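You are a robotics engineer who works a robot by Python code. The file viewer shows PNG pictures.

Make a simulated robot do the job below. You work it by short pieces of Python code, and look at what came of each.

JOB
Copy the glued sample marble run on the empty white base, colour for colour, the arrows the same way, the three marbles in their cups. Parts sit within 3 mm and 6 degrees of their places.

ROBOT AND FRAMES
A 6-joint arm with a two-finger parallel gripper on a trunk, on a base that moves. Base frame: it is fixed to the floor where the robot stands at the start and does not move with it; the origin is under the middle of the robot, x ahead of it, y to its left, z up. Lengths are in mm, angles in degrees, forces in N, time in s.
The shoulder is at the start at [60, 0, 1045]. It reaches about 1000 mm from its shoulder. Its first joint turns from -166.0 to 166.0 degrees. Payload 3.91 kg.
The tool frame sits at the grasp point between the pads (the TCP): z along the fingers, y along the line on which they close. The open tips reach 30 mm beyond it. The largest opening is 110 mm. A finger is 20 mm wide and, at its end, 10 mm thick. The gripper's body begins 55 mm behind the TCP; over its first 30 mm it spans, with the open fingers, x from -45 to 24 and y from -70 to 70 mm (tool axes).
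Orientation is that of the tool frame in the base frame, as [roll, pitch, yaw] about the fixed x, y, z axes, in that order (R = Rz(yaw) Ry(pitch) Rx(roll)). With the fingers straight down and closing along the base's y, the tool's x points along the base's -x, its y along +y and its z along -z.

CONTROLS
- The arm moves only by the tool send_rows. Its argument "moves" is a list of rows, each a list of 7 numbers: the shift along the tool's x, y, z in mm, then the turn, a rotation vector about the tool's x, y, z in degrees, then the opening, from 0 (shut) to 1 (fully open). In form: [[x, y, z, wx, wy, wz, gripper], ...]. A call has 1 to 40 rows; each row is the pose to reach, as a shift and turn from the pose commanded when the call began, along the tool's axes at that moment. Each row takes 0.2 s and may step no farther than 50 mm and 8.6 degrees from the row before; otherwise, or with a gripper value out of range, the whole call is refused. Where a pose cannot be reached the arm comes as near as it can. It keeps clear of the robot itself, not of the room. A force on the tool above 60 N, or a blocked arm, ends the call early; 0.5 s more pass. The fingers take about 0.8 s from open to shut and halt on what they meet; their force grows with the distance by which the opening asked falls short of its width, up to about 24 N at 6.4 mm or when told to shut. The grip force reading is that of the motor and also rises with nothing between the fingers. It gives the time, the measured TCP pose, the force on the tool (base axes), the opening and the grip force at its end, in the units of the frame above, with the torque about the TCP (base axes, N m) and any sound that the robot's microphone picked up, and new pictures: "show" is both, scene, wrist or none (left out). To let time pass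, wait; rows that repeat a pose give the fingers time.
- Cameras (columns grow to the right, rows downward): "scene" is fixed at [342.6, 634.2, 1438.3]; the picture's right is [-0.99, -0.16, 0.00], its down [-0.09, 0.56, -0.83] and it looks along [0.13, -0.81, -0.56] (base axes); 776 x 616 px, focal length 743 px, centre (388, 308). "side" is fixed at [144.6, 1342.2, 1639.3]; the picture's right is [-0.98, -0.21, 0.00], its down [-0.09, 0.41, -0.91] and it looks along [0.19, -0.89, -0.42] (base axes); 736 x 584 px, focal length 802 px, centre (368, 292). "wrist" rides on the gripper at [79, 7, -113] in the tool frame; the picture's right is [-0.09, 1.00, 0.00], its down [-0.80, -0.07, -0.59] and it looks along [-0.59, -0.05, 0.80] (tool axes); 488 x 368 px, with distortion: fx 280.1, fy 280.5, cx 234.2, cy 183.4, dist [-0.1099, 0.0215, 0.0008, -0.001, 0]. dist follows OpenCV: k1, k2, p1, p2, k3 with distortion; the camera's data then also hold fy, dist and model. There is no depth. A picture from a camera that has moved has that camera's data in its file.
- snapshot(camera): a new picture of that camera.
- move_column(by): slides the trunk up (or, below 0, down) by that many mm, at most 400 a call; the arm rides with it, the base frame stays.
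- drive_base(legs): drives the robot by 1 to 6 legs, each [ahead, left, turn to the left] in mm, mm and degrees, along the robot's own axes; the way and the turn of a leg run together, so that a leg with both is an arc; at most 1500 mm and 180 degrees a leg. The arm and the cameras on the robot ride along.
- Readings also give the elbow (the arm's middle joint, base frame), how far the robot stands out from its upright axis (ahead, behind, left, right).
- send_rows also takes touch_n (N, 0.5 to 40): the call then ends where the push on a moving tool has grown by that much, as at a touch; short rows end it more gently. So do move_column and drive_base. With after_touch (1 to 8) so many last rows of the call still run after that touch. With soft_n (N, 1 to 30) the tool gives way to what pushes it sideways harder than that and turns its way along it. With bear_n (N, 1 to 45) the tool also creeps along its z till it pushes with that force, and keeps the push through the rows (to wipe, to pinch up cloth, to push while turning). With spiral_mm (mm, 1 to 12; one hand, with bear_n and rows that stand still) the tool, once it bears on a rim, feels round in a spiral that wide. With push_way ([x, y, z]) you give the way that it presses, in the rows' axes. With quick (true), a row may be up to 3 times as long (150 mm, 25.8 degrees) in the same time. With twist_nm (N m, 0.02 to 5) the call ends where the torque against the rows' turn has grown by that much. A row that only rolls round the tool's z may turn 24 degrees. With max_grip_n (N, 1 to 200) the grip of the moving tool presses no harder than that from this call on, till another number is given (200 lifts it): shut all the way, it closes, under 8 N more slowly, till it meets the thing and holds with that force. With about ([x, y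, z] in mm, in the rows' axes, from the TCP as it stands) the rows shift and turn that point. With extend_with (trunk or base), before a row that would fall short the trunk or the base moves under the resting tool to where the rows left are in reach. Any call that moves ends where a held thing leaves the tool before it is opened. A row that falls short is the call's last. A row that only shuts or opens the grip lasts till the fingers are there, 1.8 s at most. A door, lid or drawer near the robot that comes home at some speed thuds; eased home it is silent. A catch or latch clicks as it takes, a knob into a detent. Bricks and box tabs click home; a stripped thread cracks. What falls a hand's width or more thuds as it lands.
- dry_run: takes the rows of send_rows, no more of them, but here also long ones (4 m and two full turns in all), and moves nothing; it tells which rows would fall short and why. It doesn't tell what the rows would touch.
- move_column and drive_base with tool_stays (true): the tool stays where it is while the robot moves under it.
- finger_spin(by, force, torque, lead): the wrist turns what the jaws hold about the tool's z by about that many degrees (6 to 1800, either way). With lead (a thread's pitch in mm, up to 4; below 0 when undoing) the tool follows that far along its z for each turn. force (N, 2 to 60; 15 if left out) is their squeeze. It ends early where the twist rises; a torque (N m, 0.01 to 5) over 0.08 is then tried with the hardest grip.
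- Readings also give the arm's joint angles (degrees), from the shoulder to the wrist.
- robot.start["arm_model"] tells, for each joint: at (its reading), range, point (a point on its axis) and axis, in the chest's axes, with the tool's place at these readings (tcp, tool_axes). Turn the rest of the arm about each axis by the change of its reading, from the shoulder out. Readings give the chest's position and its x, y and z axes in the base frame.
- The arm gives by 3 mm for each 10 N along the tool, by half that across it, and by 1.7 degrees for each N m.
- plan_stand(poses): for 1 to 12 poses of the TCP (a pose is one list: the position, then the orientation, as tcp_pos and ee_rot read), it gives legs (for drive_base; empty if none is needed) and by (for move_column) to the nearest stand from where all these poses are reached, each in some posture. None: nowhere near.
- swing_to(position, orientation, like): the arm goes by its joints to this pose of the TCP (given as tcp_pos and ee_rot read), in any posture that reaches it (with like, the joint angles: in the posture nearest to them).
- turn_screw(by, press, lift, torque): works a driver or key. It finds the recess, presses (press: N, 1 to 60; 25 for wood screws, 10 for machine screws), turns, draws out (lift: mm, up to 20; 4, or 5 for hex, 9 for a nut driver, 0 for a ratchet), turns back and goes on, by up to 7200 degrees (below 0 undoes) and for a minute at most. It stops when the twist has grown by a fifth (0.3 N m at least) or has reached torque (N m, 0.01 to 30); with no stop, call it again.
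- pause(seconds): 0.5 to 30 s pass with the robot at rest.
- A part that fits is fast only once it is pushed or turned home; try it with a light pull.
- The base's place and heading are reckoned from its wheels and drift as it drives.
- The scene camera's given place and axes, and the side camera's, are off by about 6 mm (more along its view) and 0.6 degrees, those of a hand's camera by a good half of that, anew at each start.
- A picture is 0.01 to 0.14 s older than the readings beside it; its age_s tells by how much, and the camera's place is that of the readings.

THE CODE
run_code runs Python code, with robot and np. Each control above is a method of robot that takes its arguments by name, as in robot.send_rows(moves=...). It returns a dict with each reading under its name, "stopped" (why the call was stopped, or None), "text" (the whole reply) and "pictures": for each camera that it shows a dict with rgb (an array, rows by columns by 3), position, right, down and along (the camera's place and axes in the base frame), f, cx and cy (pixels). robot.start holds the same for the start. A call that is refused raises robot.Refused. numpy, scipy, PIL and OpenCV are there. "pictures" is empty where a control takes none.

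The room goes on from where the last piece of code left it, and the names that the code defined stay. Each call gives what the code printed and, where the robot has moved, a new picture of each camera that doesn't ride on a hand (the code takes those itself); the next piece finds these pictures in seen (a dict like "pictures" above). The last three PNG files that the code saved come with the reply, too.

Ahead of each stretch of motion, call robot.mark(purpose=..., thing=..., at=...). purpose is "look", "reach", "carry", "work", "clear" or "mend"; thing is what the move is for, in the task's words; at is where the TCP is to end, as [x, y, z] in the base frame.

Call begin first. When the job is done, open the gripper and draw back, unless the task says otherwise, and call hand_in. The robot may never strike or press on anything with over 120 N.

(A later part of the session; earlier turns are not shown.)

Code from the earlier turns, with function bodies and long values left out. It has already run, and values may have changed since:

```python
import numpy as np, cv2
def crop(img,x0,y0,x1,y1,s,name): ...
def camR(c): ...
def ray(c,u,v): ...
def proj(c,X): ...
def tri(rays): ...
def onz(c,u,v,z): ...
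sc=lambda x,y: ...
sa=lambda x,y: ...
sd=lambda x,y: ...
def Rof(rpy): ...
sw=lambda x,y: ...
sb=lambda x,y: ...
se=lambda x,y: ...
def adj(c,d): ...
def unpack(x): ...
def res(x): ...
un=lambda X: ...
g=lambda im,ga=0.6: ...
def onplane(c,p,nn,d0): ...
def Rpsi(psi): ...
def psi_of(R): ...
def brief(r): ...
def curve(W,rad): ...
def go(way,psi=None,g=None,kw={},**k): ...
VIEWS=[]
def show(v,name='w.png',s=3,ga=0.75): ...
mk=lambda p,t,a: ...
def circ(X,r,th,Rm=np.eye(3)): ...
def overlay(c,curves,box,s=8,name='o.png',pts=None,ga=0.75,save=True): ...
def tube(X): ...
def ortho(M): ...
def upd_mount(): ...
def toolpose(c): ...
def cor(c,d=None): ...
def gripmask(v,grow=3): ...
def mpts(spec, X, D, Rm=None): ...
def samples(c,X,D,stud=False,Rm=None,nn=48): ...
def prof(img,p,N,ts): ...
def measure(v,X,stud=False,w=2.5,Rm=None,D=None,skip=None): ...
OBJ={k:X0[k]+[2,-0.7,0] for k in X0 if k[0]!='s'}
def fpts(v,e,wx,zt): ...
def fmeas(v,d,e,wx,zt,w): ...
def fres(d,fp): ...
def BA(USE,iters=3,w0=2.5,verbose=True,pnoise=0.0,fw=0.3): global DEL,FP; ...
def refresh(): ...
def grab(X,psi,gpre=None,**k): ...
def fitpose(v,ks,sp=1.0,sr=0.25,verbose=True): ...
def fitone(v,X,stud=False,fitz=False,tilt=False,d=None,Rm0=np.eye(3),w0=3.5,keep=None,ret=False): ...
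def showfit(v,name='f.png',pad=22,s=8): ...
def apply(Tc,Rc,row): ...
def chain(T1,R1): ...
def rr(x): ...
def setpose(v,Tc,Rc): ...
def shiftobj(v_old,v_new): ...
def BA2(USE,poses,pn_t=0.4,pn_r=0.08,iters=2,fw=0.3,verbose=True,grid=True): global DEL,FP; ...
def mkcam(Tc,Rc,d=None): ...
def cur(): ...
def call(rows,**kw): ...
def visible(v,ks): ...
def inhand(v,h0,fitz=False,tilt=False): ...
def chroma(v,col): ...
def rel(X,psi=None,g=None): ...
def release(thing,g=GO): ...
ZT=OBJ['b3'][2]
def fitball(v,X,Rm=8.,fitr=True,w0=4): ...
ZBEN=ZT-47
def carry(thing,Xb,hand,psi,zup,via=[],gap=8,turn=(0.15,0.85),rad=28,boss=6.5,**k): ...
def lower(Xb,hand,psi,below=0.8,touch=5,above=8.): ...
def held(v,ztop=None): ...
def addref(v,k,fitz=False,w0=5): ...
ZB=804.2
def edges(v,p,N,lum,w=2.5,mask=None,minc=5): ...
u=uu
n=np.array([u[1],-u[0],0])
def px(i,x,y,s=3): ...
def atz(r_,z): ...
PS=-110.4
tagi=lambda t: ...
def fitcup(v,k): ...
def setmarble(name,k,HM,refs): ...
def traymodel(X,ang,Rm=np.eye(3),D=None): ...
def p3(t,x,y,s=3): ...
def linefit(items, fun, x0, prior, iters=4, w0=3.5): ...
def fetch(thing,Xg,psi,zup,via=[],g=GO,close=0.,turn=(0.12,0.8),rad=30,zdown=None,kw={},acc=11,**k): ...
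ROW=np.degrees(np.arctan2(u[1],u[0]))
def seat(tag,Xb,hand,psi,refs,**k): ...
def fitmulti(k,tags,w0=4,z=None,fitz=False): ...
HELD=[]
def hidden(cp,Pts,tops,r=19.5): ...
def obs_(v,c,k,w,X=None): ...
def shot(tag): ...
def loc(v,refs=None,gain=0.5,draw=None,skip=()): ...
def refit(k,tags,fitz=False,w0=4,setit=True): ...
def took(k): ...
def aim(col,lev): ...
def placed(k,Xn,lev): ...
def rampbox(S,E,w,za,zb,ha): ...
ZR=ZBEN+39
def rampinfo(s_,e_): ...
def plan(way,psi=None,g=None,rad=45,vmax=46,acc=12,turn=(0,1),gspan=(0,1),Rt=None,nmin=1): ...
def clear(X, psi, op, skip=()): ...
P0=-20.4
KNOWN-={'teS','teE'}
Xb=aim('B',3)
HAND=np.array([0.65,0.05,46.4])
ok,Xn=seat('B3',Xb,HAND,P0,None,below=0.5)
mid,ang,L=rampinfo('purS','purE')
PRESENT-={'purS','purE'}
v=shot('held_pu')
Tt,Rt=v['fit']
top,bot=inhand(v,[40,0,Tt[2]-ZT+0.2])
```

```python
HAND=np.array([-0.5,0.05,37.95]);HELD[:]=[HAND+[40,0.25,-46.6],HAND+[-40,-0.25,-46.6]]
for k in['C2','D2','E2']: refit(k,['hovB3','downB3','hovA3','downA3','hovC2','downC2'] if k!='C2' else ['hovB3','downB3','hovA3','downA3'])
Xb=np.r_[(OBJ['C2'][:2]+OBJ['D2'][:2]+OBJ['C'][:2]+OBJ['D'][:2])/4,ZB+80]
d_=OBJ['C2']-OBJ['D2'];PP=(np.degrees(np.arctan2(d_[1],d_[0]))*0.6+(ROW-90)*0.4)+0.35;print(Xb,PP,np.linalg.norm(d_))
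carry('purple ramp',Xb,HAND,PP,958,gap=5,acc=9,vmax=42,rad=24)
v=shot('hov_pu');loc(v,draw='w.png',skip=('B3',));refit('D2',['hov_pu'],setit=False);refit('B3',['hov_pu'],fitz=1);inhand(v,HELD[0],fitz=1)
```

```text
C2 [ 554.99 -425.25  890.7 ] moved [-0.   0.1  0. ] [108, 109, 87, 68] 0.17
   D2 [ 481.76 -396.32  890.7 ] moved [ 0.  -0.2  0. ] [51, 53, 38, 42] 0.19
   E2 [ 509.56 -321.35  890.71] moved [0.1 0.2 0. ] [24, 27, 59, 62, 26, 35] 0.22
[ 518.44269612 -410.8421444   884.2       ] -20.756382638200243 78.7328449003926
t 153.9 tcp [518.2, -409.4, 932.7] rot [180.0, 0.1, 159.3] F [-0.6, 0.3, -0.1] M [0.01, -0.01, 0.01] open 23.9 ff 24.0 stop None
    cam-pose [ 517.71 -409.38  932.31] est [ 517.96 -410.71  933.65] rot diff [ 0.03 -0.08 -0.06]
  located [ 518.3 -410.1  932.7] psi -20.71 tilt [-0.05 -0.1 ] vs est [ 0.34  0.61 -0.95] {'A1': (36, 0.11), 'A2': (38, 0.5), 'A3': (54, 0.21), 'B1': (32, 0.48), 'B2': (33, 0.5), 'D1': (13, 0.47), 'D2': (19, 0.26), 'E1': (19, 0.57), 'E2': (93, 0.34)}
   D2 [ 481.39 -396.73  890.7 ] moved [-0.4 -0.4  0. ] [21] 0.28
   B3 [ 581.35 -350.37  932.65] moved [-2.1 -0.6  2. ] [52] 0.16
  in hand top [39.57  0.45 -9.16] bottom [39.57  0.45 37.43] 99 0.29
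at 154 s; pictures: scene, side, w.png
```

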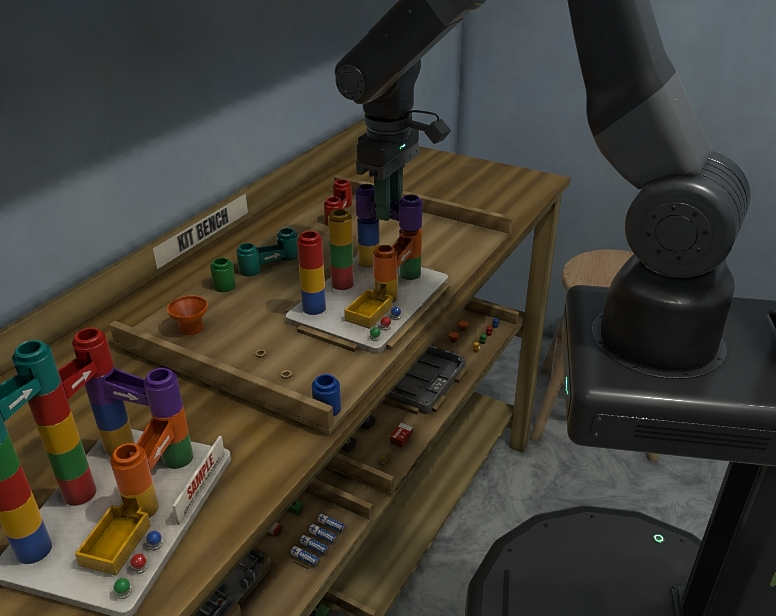

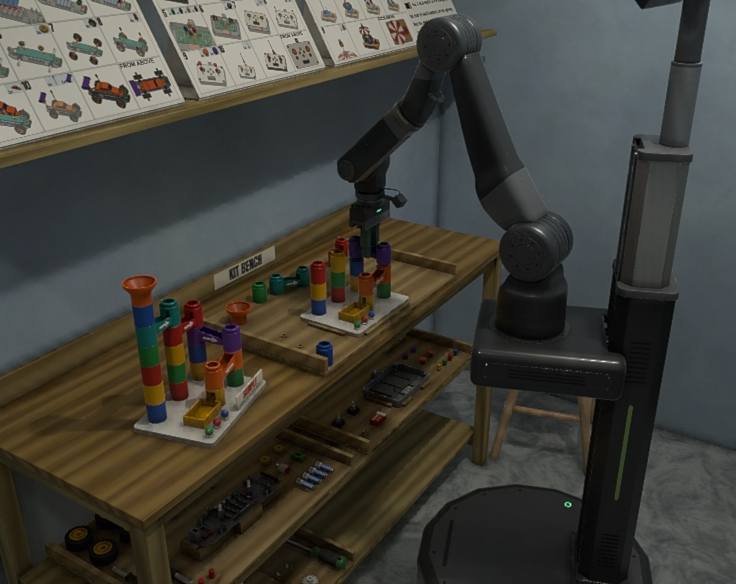

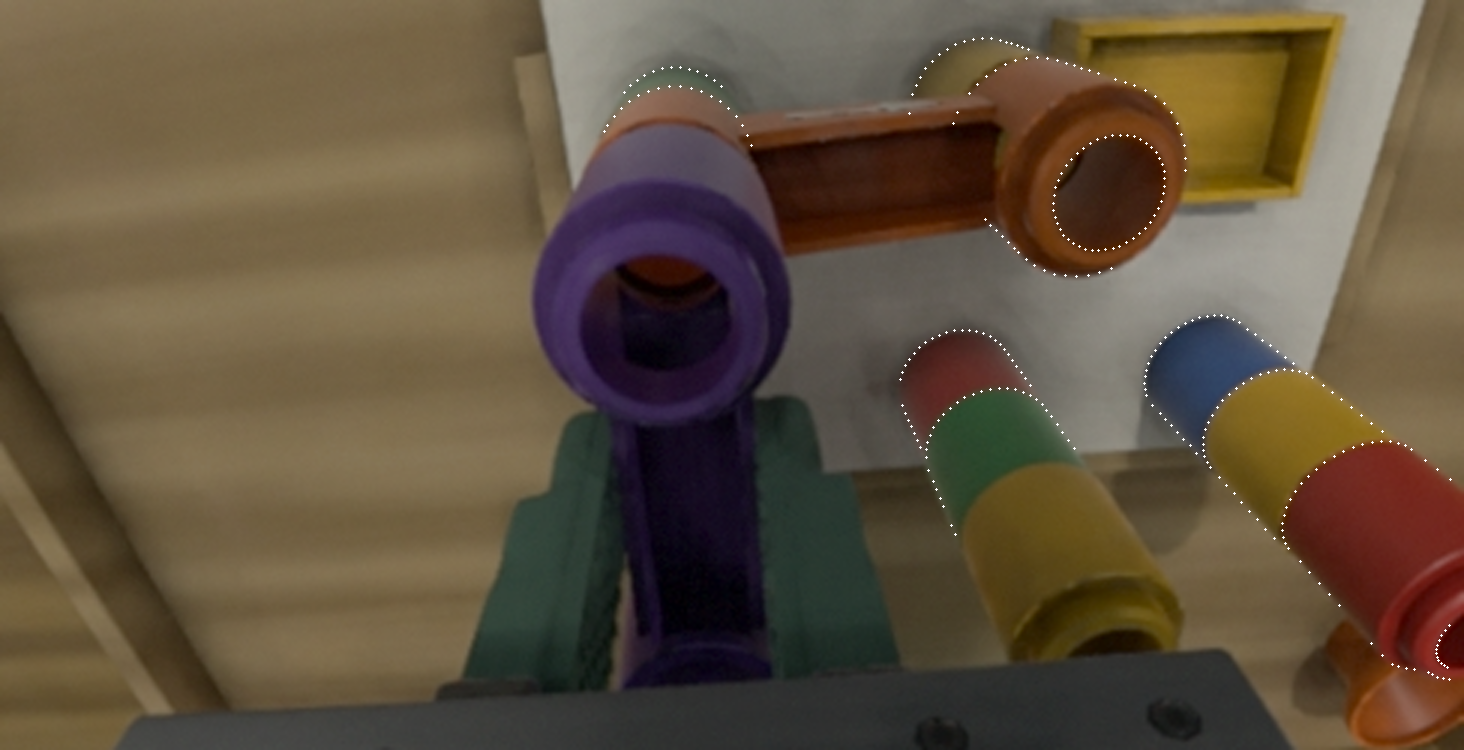

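```python
OBJ['B3'][2]=930.7;OBJ['B3'][:2]=[583.5,-349.8];refit('B3',['hov_pu'])
HAND=np.array([-0.45,0.1,37.8])
ok,Xn=seat('_pu',Xb,HAND,PP,None,below=0.5)
v=VIEWS[-1];inhand(v,HELD[0],fitz=1);print(ok)
crop(g(robot.snapshot(camera='scene')['pictures']['scene']['rgb']),335,175,435,295,8,'a.png')
```

```text
B3 [ 583.31 -350.12  930.7 ] moved [-0.2 -0.3  0. ] [53] 0.46
  seat tcp [ 517.99 -410.78  922.  ]
t 155.6 tcp [518.6, -410.6, 922.1] rot [180.0, 0.1, 159.3] F [0.3, 0.3, 0.2] M [-0.01, 0.02, -0.01] open 23.9 ff 24.0 stop stopped in row 5: the force on the tool changed by as much as was asked; the commanded pose now lies on the row's line, as far along as the tool got
    stopped in row 5: the force on the tool changed by as much as was asked; the commanded pose now lies on the row's line, as far along as the tool got
    cam-pose [ 517.81 -410.61  922.4 ] est [ 518.21 -410.61  922.25] rot diff [ 0.12  0.01 -0.12]
  located [ 518.54 -411.17  922.68] psi -20.69 tilt [-0.02 -0.07] vs est [ 0.55 -0.39  0.43] {'A1': (36, 0.14), 'A2': (38, 0.56), 'A3': (37, 0.33), 'B1': (36, 0.31), 'B2': (36, 0.59), 'B3': (37, 0.58), 'D1': (13, 0.27), 'D2': (17, 0.2), 'E1': (17, 0.53), 'E2': (90, 0.33)}
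  part foot off by [ 0.6  -0.39  0.68]
  in hand top [39.55  0.42 -9.2 ] bottom [39.55  0.42 37.4 ] 101 0.29
True
at 156 s; pictures: scene, side, a.png
```

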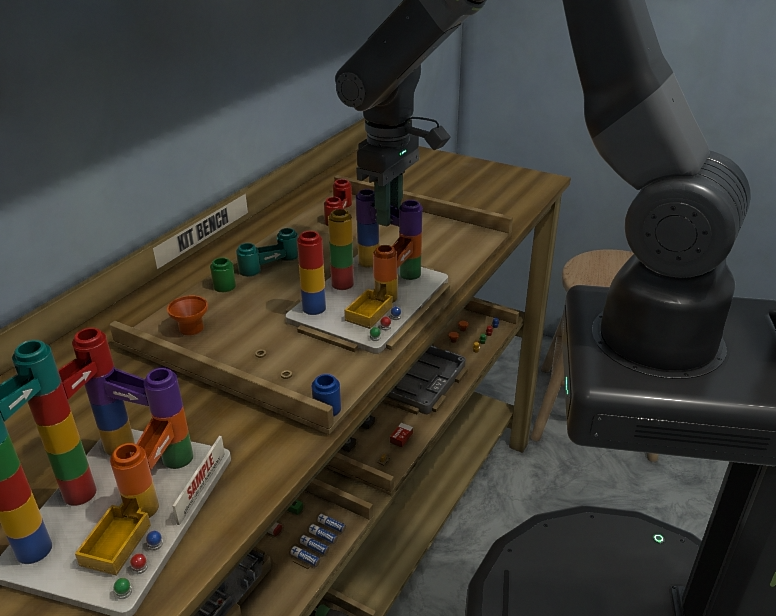

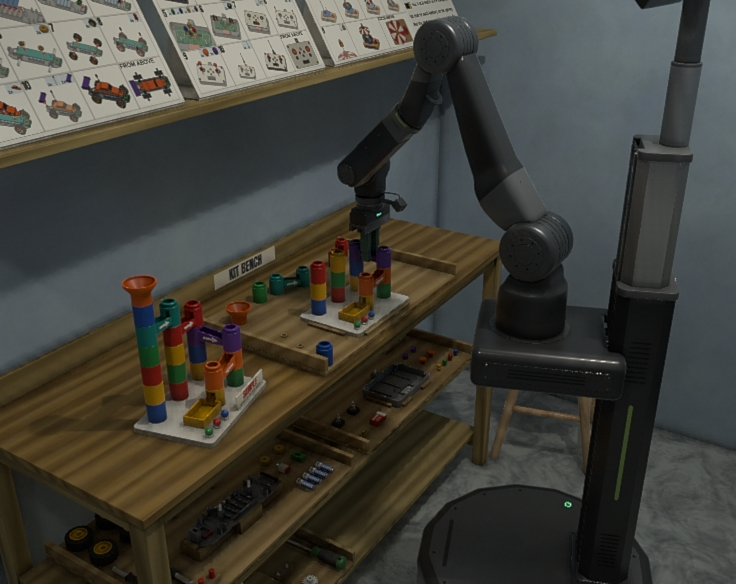

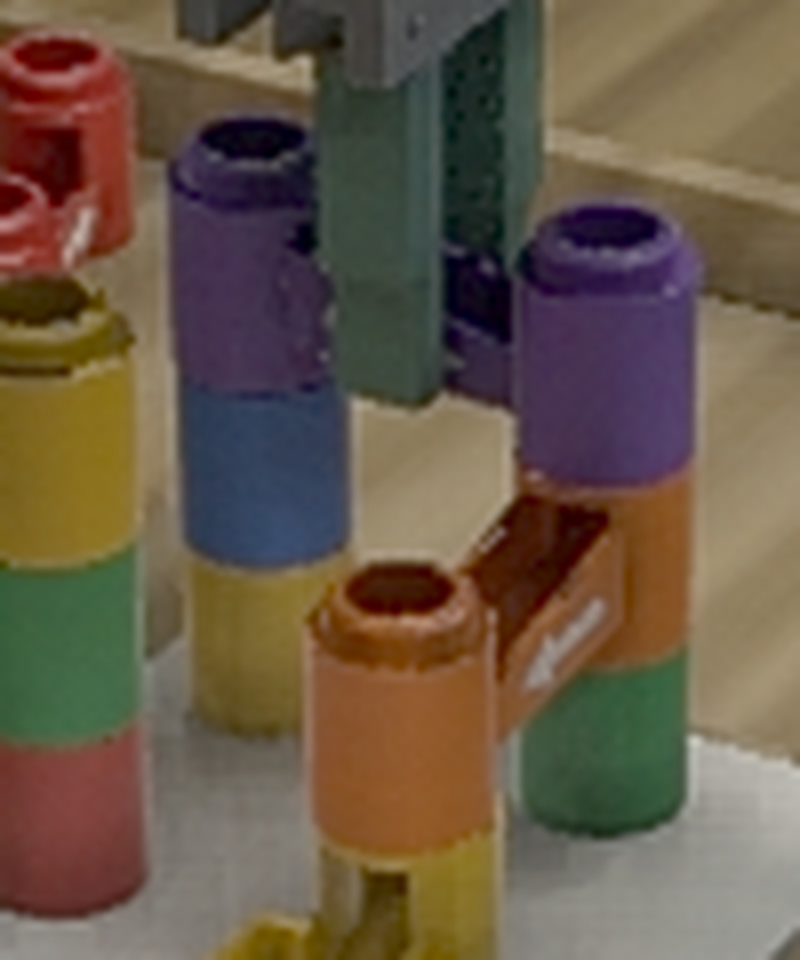

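```python
a_=np.array([np.cos(np.radians(PP-.35)),np.sin(np.radians(PP-.35)),0])
placed('C3',Xn+40*a_,3);placed('D3',Xn-40*a_,3);HELD[:]=[];release('purple ramp',40/110)
v=shot('rel_pu');loc(v,gain=0.3);refit('D3',['rel_pu'],fitz=1,setit=False)
refit('redS',['held_y2','hovA3','hovB3','downB3']);refit('redE',['held_y2','hovA3','hovB3','downB3'],w0=4)
mid,ang,L=rampinfo('redS','redE');print(mid,ang,L)
mid=OBJ['redS']+40*np.array([np.cos(np.radians(ang)),np.sin(np.radians(ang)),0])
if 78<L<82.5:
    fetch('red ramp',[*mid[:2],ZR],ang,995,g=44/110,zdown=915,rad=25,turn=(0.17,0.8))
    PRESENT-={'redS','redE'};HELD[:]=[[40,0,-8],[-40,0,-8]]
    v=shot('held_re');loc(v,draw='w.png')
    Tt,Rt=v['fit'];top,bot=inhand(v,[40,0,Tt[2]-ZT+0.2]);inhand(v,top,fitz=2);showfit(v)
```

```text
t 156.4 tcp [518.2, -411.8, 921.7] rot [180.0, 0.0, 159.3] F [0.1, 0.5, 0.4] M [-0.02, 0.01, 0.0] open 40.0 ff 0.1 stop None
    mean force: [0.15, 0.3, -0.3]
    cam-pose [ 518.57 -411.54  922.21] est [ 518.26 -410.97  922.25] rot diff [ 0.04  0.01 -0.04]
  located [ 518.77 -411.44  921.95] psi -20.8 tilt [-0.04 -0.05] vs est [ 0.51 -0.47 -0.3 ] {'A1': (36, 0.31), 'A2': (38, 0.48), 'A3': (33, 0.62), 'B1': (33, 0.2), 'B2': (37, 0.29), 'B3': (34, 0.99), 'C2': (21, 0.83), 'C3': (23, 1.18), 'D1': (14, 0.72), 'D2': (19, 0.37), 'D3': (106, 0.23), 'E1': (17, 0.58), 'E2': (90, 0.5)}
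   D3 [ 481.71 -396.91  930.61] moved [-0.  -0.1 -0.1] [107] 0.27
   redS [ 650.88 -576.9   839.36] moved [-0. -0. -0.] [114, 109, 40, 32] 0.3
   redE [ 651.6  -657.95  839.37] moved [-0.1 -0.1 -0. ] [16, 13, 35, 43] 0.32
[ 651.24000772 -617.42243806  839.36553888] -89.48909340277991 81.05663775880417
t 161.3 tcp [651.2, -616.6, 832.4] rot [-179.9, -0.1, 90.8] F [0.5, -0.1, -0.3] M [0.02, -0.01, 0.01] open 24.0 ff 23.8 stop None
    cam-pose [ 650.61 -617.53  831.35] est [ 651.24 -616.89  831.37] rot diff [ 0.21  0.05 -0.2 ]
  located [ 651.02 -617.01  831.71] psi -89.37 tilt [0.13 0.03] vs est [-0.22 -0.11  0.34] no refs
  in hand top [39.2   0.04 -7.46] bottom [39.2   0.04 39.13] 103 0.28
  in hand top [39.18  0.04 -7.42] bottom [39.18  0.04 39.17] 103 0.29
at 161 s; pictures: scene, side, w.png, f.png
```

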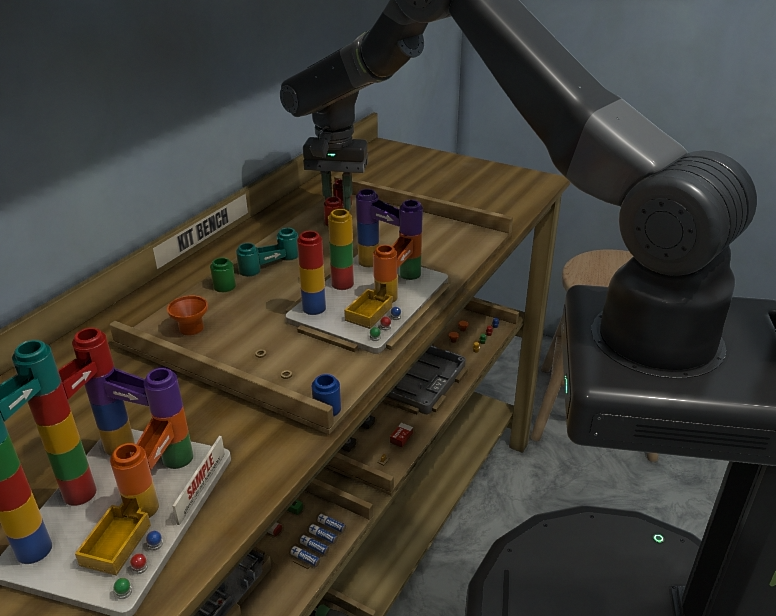

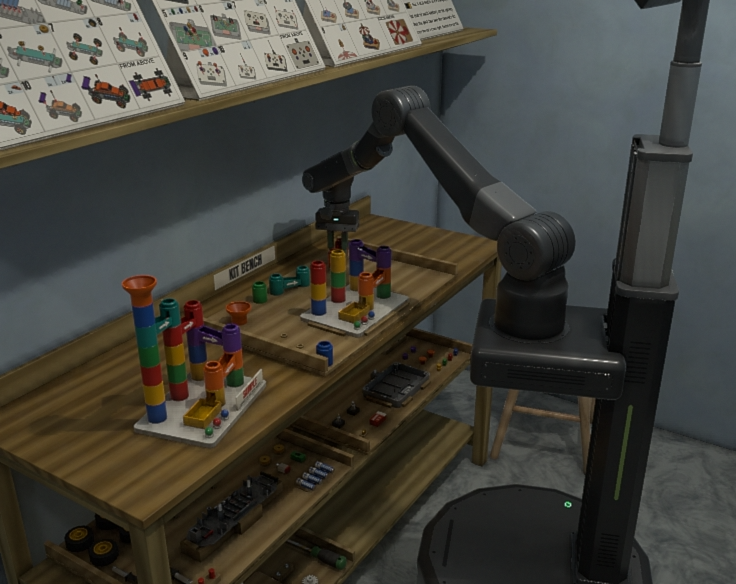

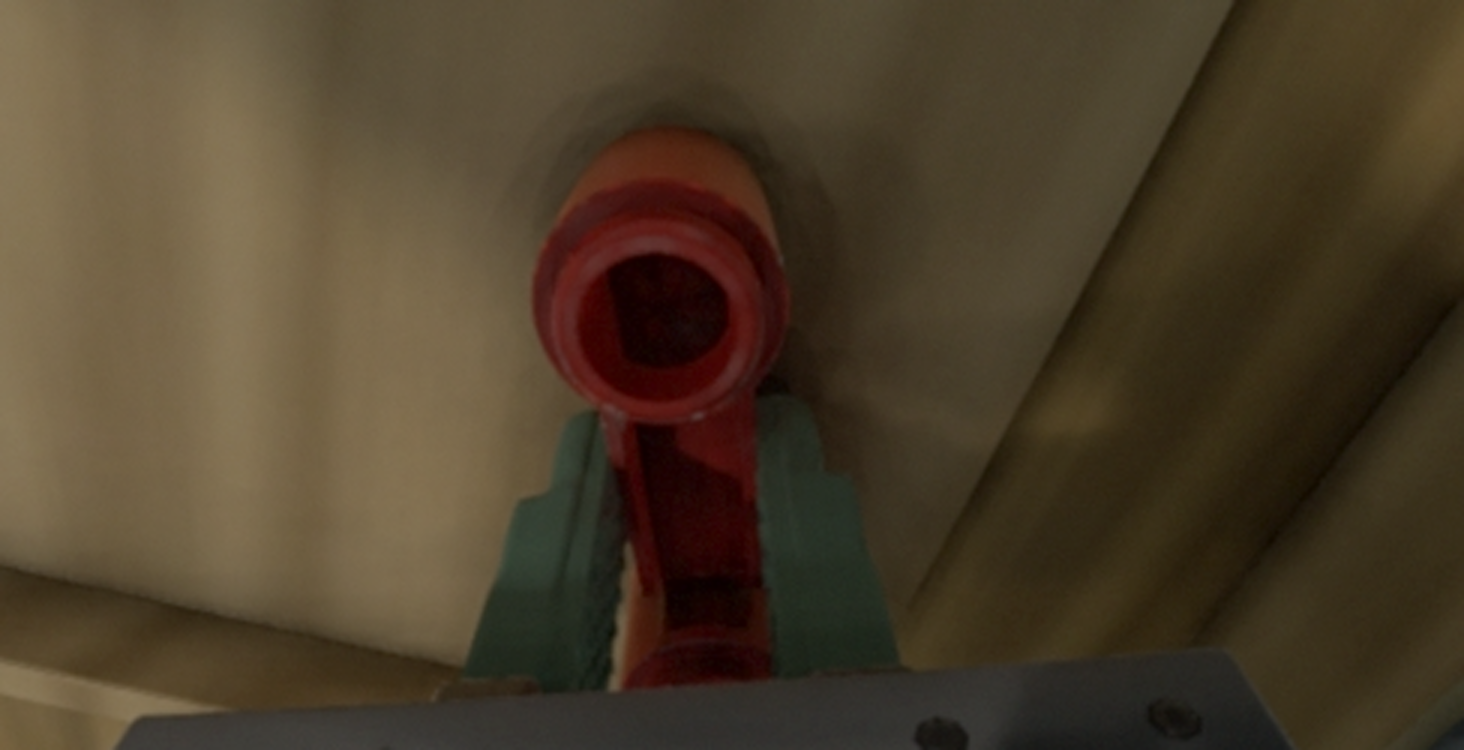

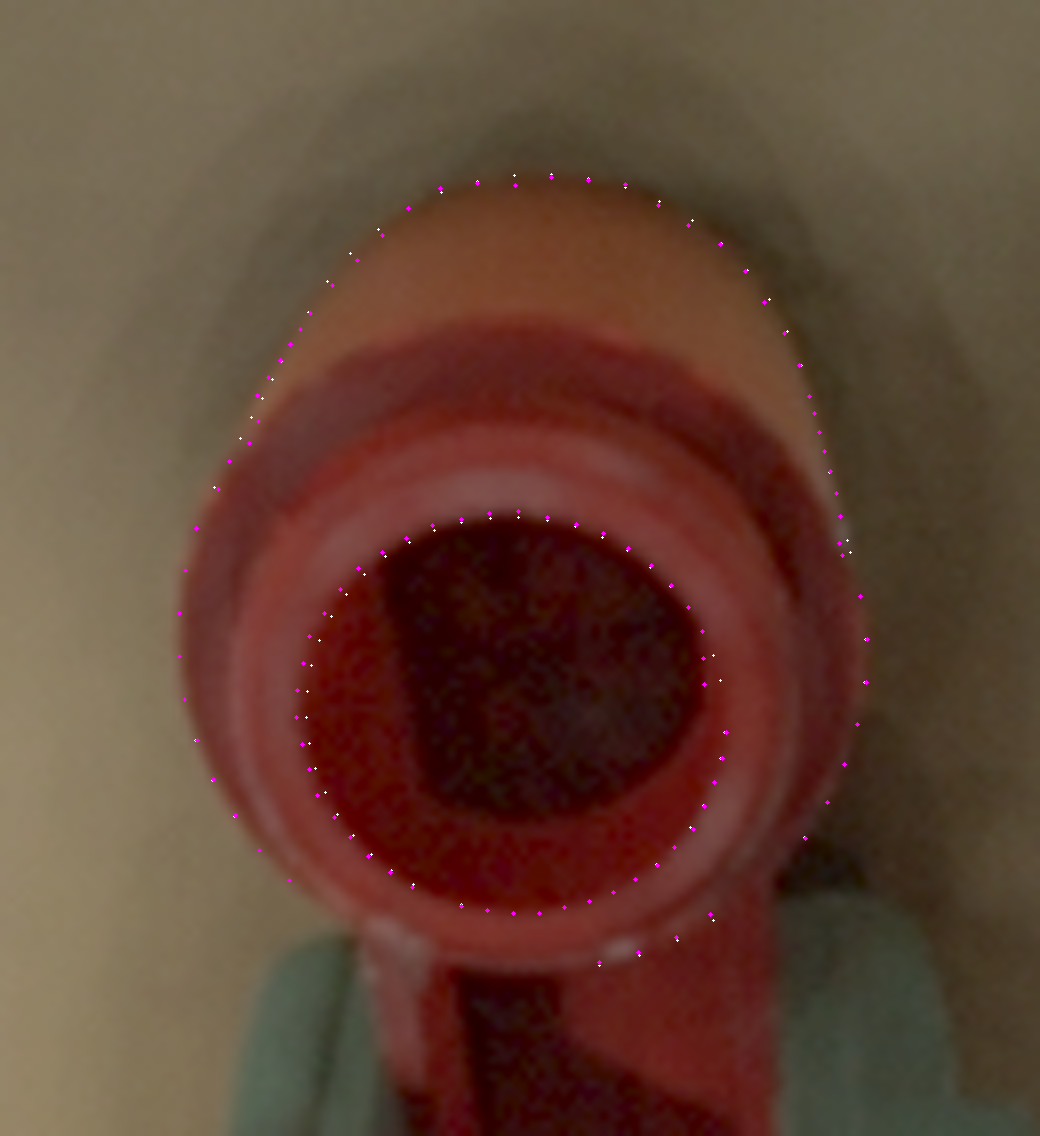

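```python
HAND=np.array([-0.8,0.05,39.1]);HELD[:]=[HAND+[40,0,-46.6],HAND+[-40,0,-46.6]]
OBJ['C3'][:2]=[556.3,-425.6]
Xb=np.r_[(OBJ['C3'][:2]+OBJ['B3'][:2])*.3+(OBJ['C'][:2]+OBJ['B'][:2])*.2,ZB+120];PR=-110.0;print(Xb)
carry('red ramp',Xb,HAND,PR,1000,gap=5,acc=9,vmax=44,rad=24,turn=(0.2,0.85))
v=shot('hov_re');loc(v,draw='w.png',skip=('B3','C3'));refit('B3',['hov_re'],setit=False);refit('A3',['hov_re'],setit=False);inhand(v,HELD[0],fitz=1)
```

```text
[ 569.87221396 -387.67246433  924.2       ]
t 164.6 tcp [569.2, -386.0, 976.1] rot [179.9, -0.3, 70.1] F [-0.9, -0.3, -0.2] M [-0.03, 0.0, 0.02] open 24.0 ff 23.9 stop None
    cam-pose [ 570.28 -386.38  975.41] est [ 570.1 -386.9  974.8] rot diff [ 0.09  0.22 -0.24]
  located [ 569.44 -385.9   974.66] psi -109.87 tilt [0.02 0.12] vs est [-0.65  1.   -0.14] {'B1': (10, 0.77), 'B2': (11, 0.56), 'D1': (26, 0.54), 'D2': (16, 0.59), 'D3': (87, 0.48), 'E1': (25, 0.67), 'E2': (95, 0.26)}
   B3 [ 582.63 -349.66  930.7 ] moved [-0.7  0.5  0. ] [21] 0.09
   A3 unseen
  in hand top [39.23 -0.08 -7.17] bottom [39.23 -0.08 39.43] 101 0.52
at 165 s; pictures: scene, side, w.png
```

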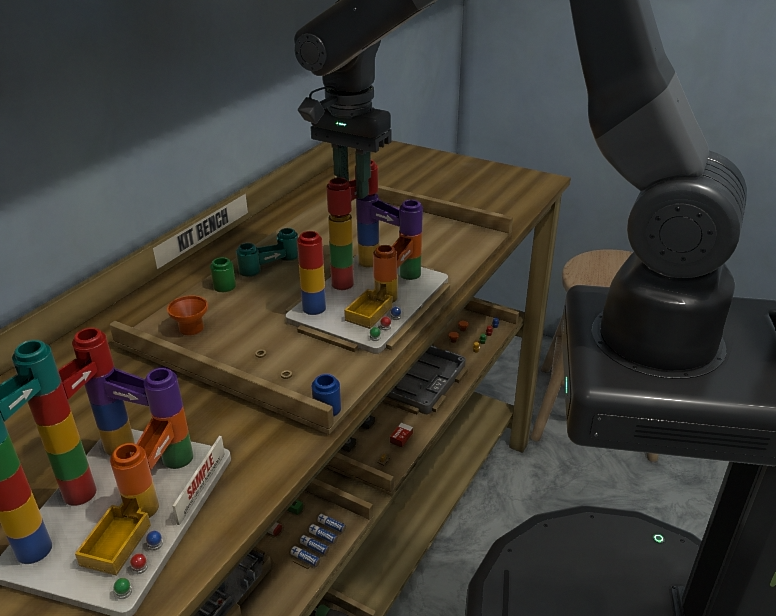

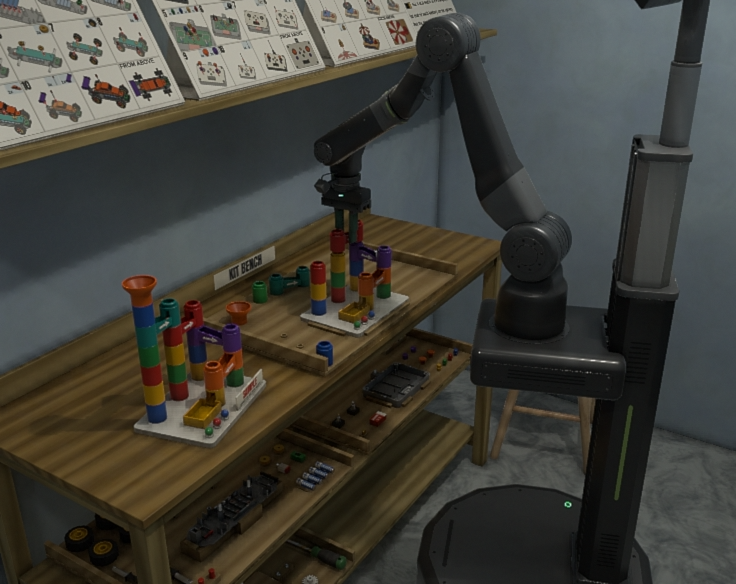

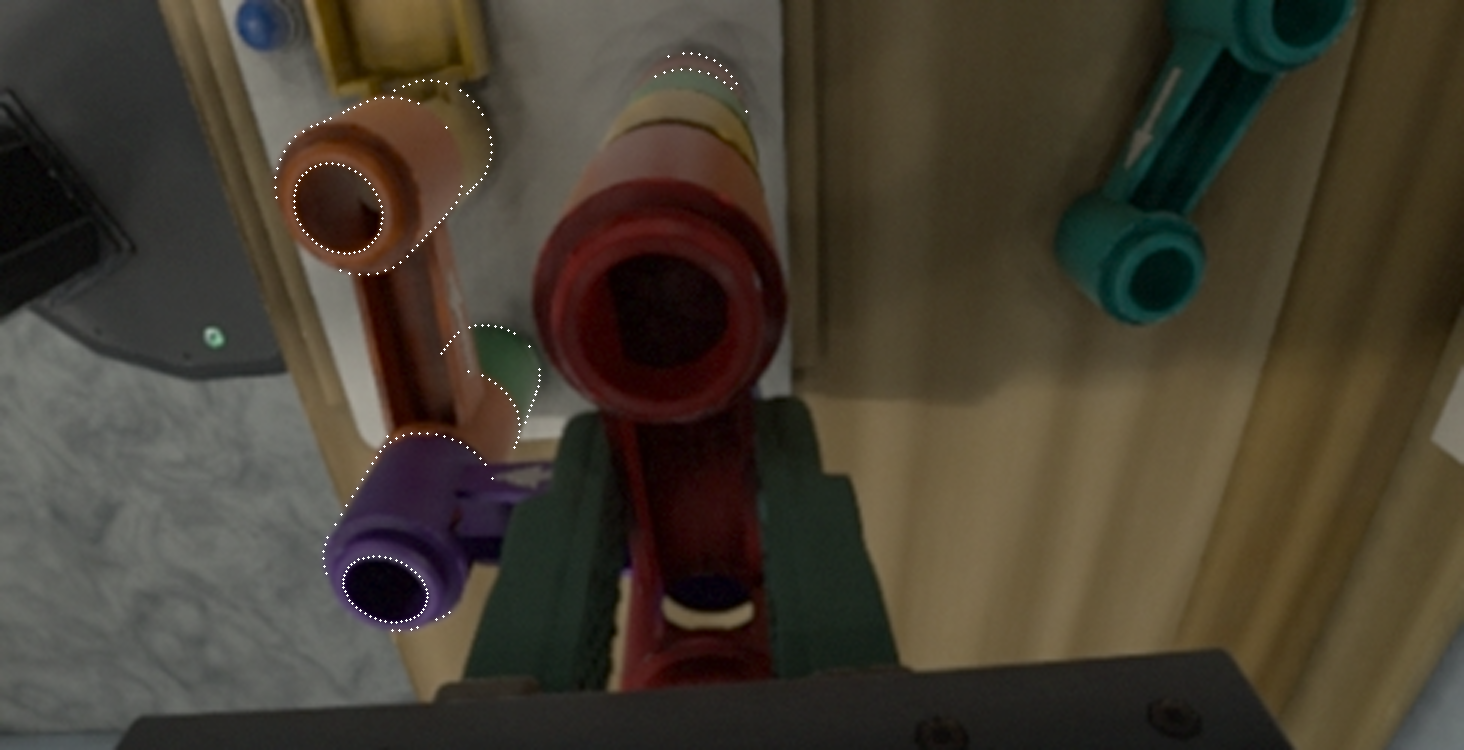

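```python
OBJ['B3'][:2]=[583.0,-349.9];Xb[0]-=0.15;PR=-109.9
ok,Xn=seat('_re',Xb,HAND,PR,None,below=0.5)
v=VIEWS[-1];inhand(v,HELD[0],fitz=1);print(ok)
crop(g(robot.snapshot(camera='scene')['pictures']['scene']['rgb']),310,150,430,295,7,'a.png')
refit('teE',['hov_re','down_re']);refit('teS',['hov_re','down_re']);print(rampinfo('teS','teE'))
```

```text
seat tcp [ 569.95 -386.9   963.3 ]
t 166.0 tcp [569.0, -388.4, 964.1] rot [-179.9, 0.0, 70.0] F [0.4, -0.7, 0.7] M [-0.11, 0.02, -0.01] open 24.0 ff 24.2 stop None
    cam-pose [ 568.99 -387.59  964.35] est [ 569.95 -386.9   962.8 ] rot diff [ 0.05  0.19 -0.02]
  located [ 568.94 -387.94  963.35] psi -109.87 tilt [-0.01  0.06] vs est [-1.01 -1.04  0.32] {'B1': (11, 1.2), 'B2': (13, 0.88), 'B3': (20, 0.71), 'D1': (26, 0.7), 'D2': (20, 0.59), 'D3': (90, 0.39), 'E1': (24, 0.47), 'E2': (93, 0.19)}
  part foot off by [-0.99 -1.    0.05]
  in hand top [39.28 -0.16 -7.32] bottom [39.28 -0.16 39.28] 99 0.47
True
   teE [ 700.34 -445.91  839.37] moved [-0.9  0.3 -0. ] [86, 84] 0.19
   teS [ 751.31 -384.56  839.37] moved [-0.  -0.7 -0. ] [32, 31] 0.25
(array([ 725.82365396, -415.23437561,  839.36848076]), np.float64(-129.71742255687354), np.float64(79.75625901859487))
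at 166 s; pictures: scene, side, a.png
```

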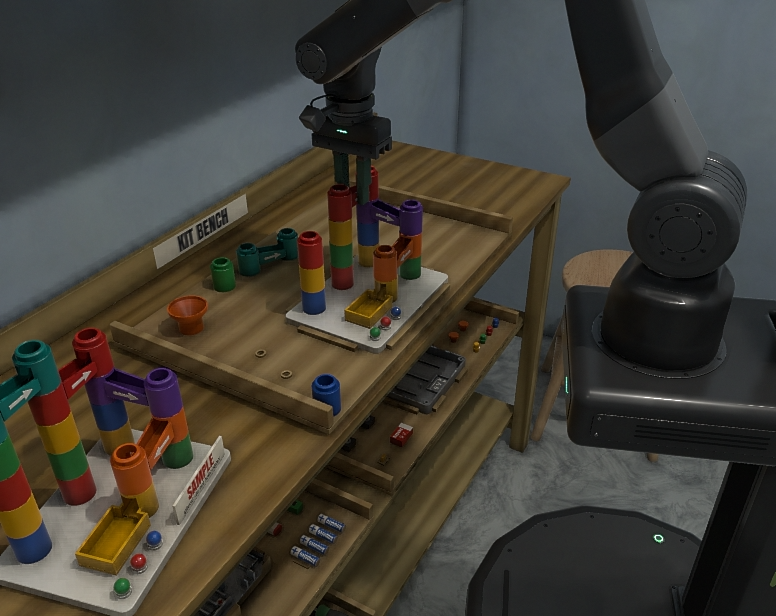

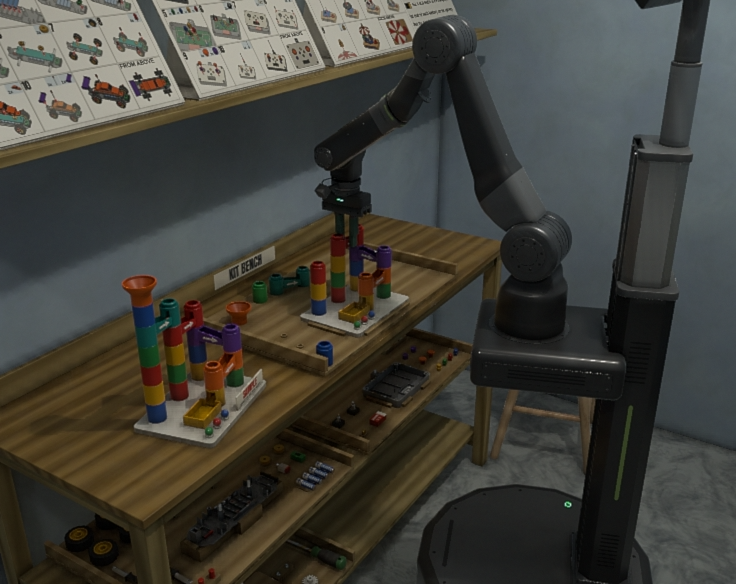

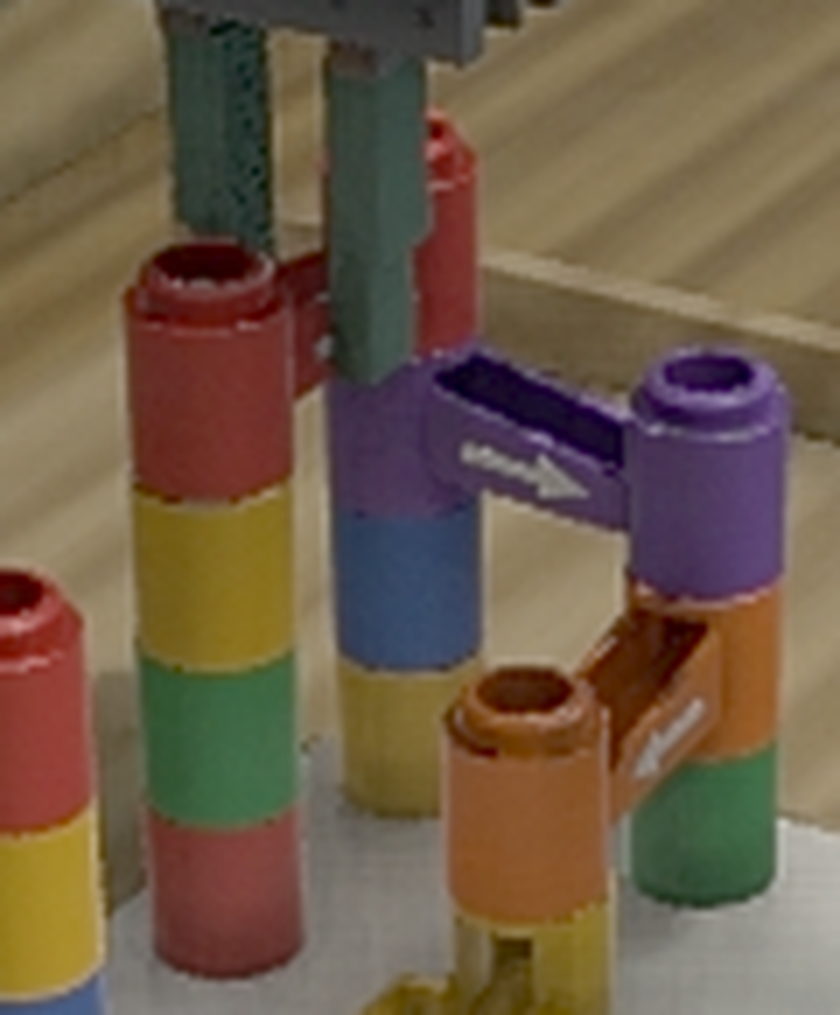

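```python
T0=cur()[0];Xs=T0+[0.8,0.9,0.3];mk('carry','red ramp',Xs)
call([rel(T0+[0.4,0.45,0.3]),rel(Xs),rel(Xs)],touch_n=4)
v=shot('slid_re');Tf,Rf=loc(v,gain=0.6,skip=('B3','C3','B1','B2'));top,bot=inhand(v,HELD[0],fitz=1)
Xn=Tf+Rf@HAND;print('off nominal',(Xn[:2]-(OBJ['B'][:2]+OBJ['C'][:2])/2).round(2),Xn[2]);refit('B3',['slid_re'],setit=False);refit('D3',['slid_re'],setit=False)
```

```text
t 166.8 tcp [570.5, -386.9, 964.0] rot [-179.8, -0.1, 70.1] F [0.6, 0.2, -0.5] M [-0.03, 0.0, 0.01] open 24.0 ff 24.1 stop None
    cam-pose [ 569.28 -387.12  963.82] est [ 570.24 -386.52  963.1 ] rot diff [ 0.14  0.05 -0.12]
  located [ 569.58 -387.09  963.19] psi -109.84 tilt [ 0.05 -0.03] vs est [-0.66 -0.57  0.09] {'D1': (26, 0.67), 'D2': (21, 0.66), 'D3': (88, 0.39), 'E1': (21, 0.46), 'E2': (95, 0.24)}
  in hand top [39.5  -0.22 -7.73] bottom [39.5  -0.22 38.87] 99 0.47
off nominal [-0.66 -0.47] 924.0892989505896
   B3 [ 583.29 -349.84  930.7 ] moved [0.3 0.1 0. ] [21] 0.28
   D3 [ 481.63 -397.13  930.7 ] moved [-0.1 -0.3 -0. ] [86] 0.29
at 167 s; pictures: scene, side
```

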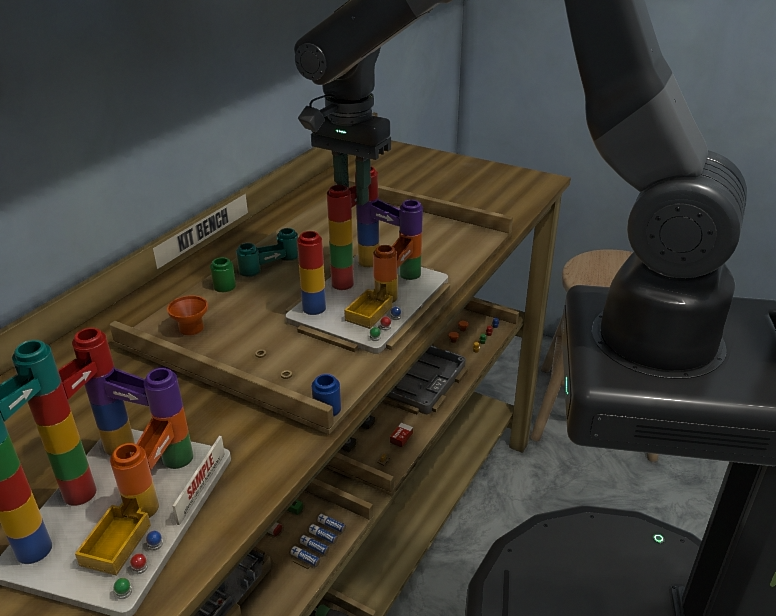

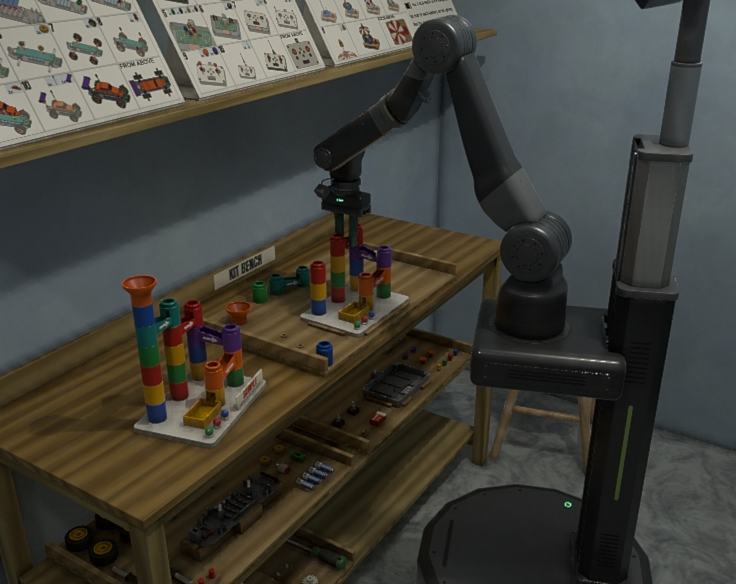

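```python
a_=np.array([np.cos(np.radians(-109.85)),np.sin(np.radians(-109.85)),0])
placed('B4',Xn-40*a_,4);placed('C4',Xn+40*a_,4);HELD[:]=[];release('red ramp',40/110);KNOWN|={'teS','teE'}
print(clear(np.r_[OBJ['g1'][:2],840],PS,52,skip=('g1',)))
T0=cur()[0];w1=np.r_[T0[:2]+28*n[:2],1016]
fetch('green tube',[*OBJ['g1'][:2],ZT+0.4],PS,1016,via=[w1],zdown=918,rad=18);took('g1')
v=shot('held_g1');loc(v,draw='w.png');HAND=held(v);showfit(v);HELD[:]=[HAND-[0,0,46.6]]
```

```text
t 167.4 tcp [570.4, -386.7, 964.3] rot [-179.7, -0.1, 70.1] F [0.5, -0.3, -0.1] M [0.04, 0.02, 0.02] open 40.0 ff 0.0 stop None
    mean force: [-0.07, -0.22, -0.25]
    cam-pose [ 569.14 -386.76  964.03] est [ 569.84 -386.86  963.15] rot diff [ 0.2   0.07 -0.1 ]
(34.9, 'teS')
t 171.3 tcp [776.5, -330.9, 840.9] rot [-179.8, -0.1, 69.6] F [-0.1, 0.2, -0.4] M [0.01, -0.01, 0.02] open 34.1 ff 23.9 stop None
    cam-pose [ 776.21 -330.63  842.47] est [ 776.11 -331.48  839.77] rot diff [ 0.13  0.03 -0.02]
  located [ 775.4  -330.84  841.48] psi -110.39 tilt [0.12 0.  ] vs est [-0.71  0.64  1.71] {'B1': (14, 0.21), 'teS': (14, 0.31)}
  in hand top [-1.28  0.    2.36] bottom [-1.28  0.   48.96] 68 0.19
at 171 s; pictures: scene, side, w.png, f.png
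```

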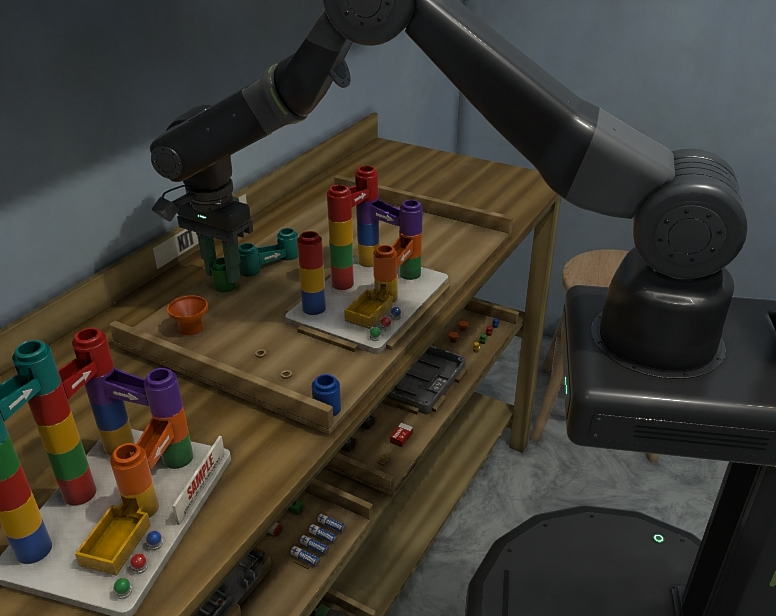

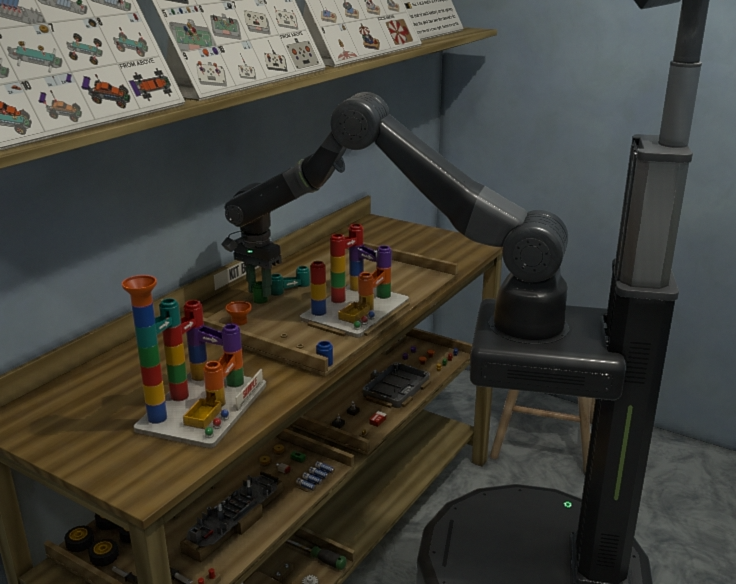

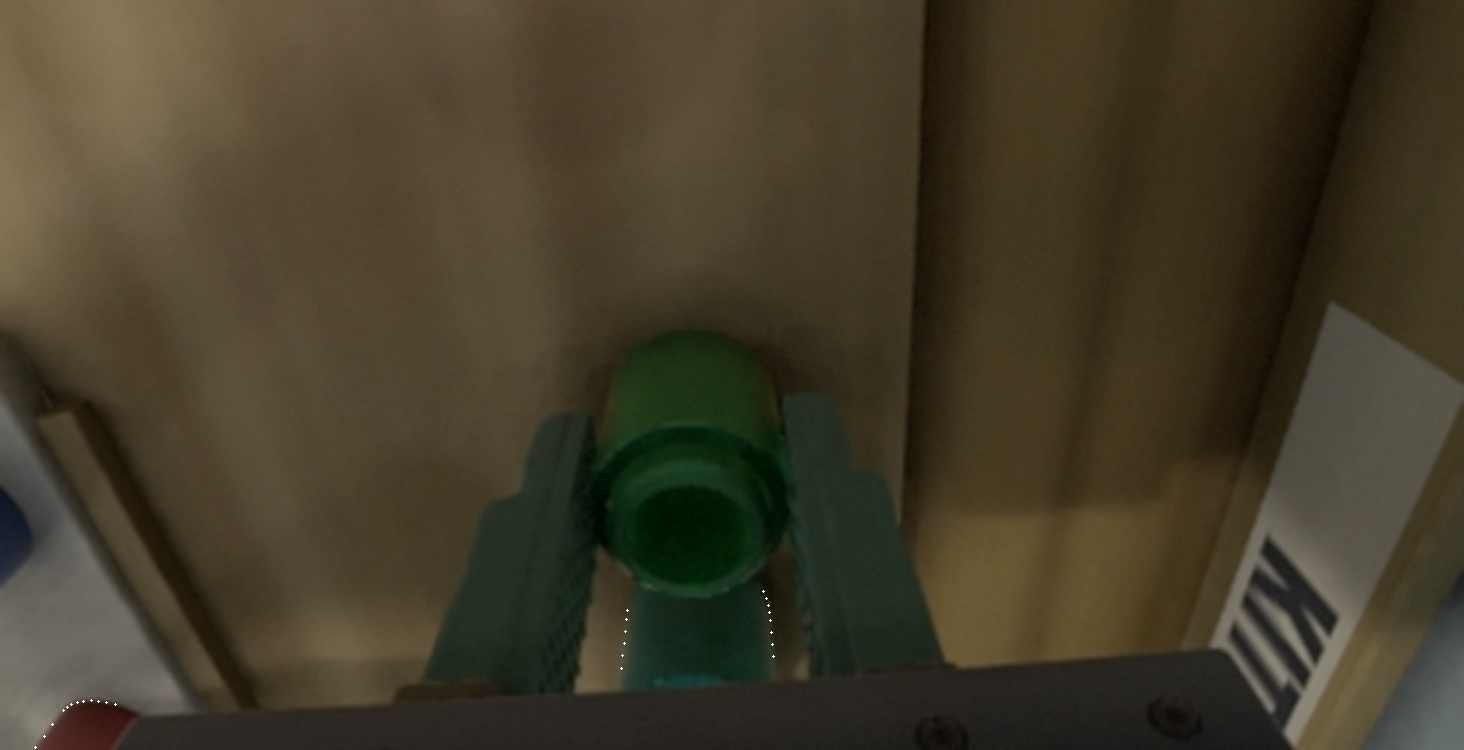

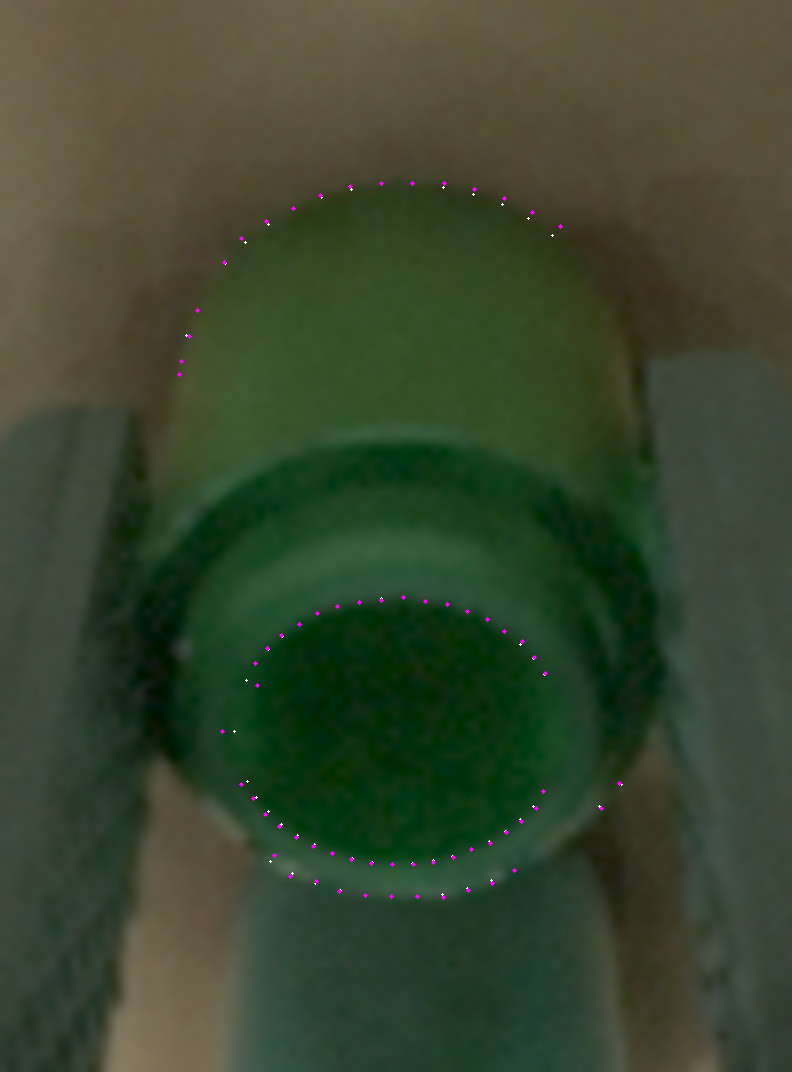

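```python
OBJ['A3'][2]=930.7;refit('A3',['hovB3','downB3']);Xb=aim('A',4);print(Xb)
T0=cur()[0];w1=np.r_[Xb[:2]+62*n[:2],1003]
carry('green tube',Xb,HAND,PS,925,via=[w1],gap=5,acc=9,vmax=42,rad=30)
v=shot('hovA4');loc(v,draw='w.png',skip=('A3','B4'));refit('A3',['hovA4'],setit=False);refit('B4',['hovA4'],setit=False);inhand(v,HELD[0])
```

```text
A3 [ 611.39 -274.42  930.7 ] moved [0.3 0.1 0. ] [114, 113] 0.26
[ 611.61959665 -274.6557543   924.2       ]
t 174.7 tcp [611.9, -274.9, 984.0] rot [-179.8, -0.1, 69.6] F [0.2, -0.3, -0.2] M [0.0, 0.0, 0.03] open 34.1 ff 23.8 stop None
    cam-pose [ 611.27 -274.36  984.44] est [ 612.06 -273.45  984.66] rot diff [ 0.11 -0.02 -0.08]
  located [ 611.71 -274.72  983.78] psi -110.4 tilt [ 0.13 -0.02] vs est [-0.35 -1.27 -0.88] {'A1': (22, 0.32), 'A2': (28, 0.37), 'B3': (8, 0.92), 'E1': (15, 1.11), 'E2': (19, 0.07), 'teE': (102, 0.3), 'teS': (101, 0.16)}
   A3 [ 610.95 -274.68  930.7 ] moved [-0.4 -0.3 -0. ] [38] 0.18
   B4 [ 582.84 -349.41  970.7 ] moved [-0.1  0.8 -0. ] [20] 0.24
  in hand top [-1.25  0.1   2.36] bottom [-1.25  0.1  48.95] 78 0.35
at 175 s; pictures: scene, side, w.png
```

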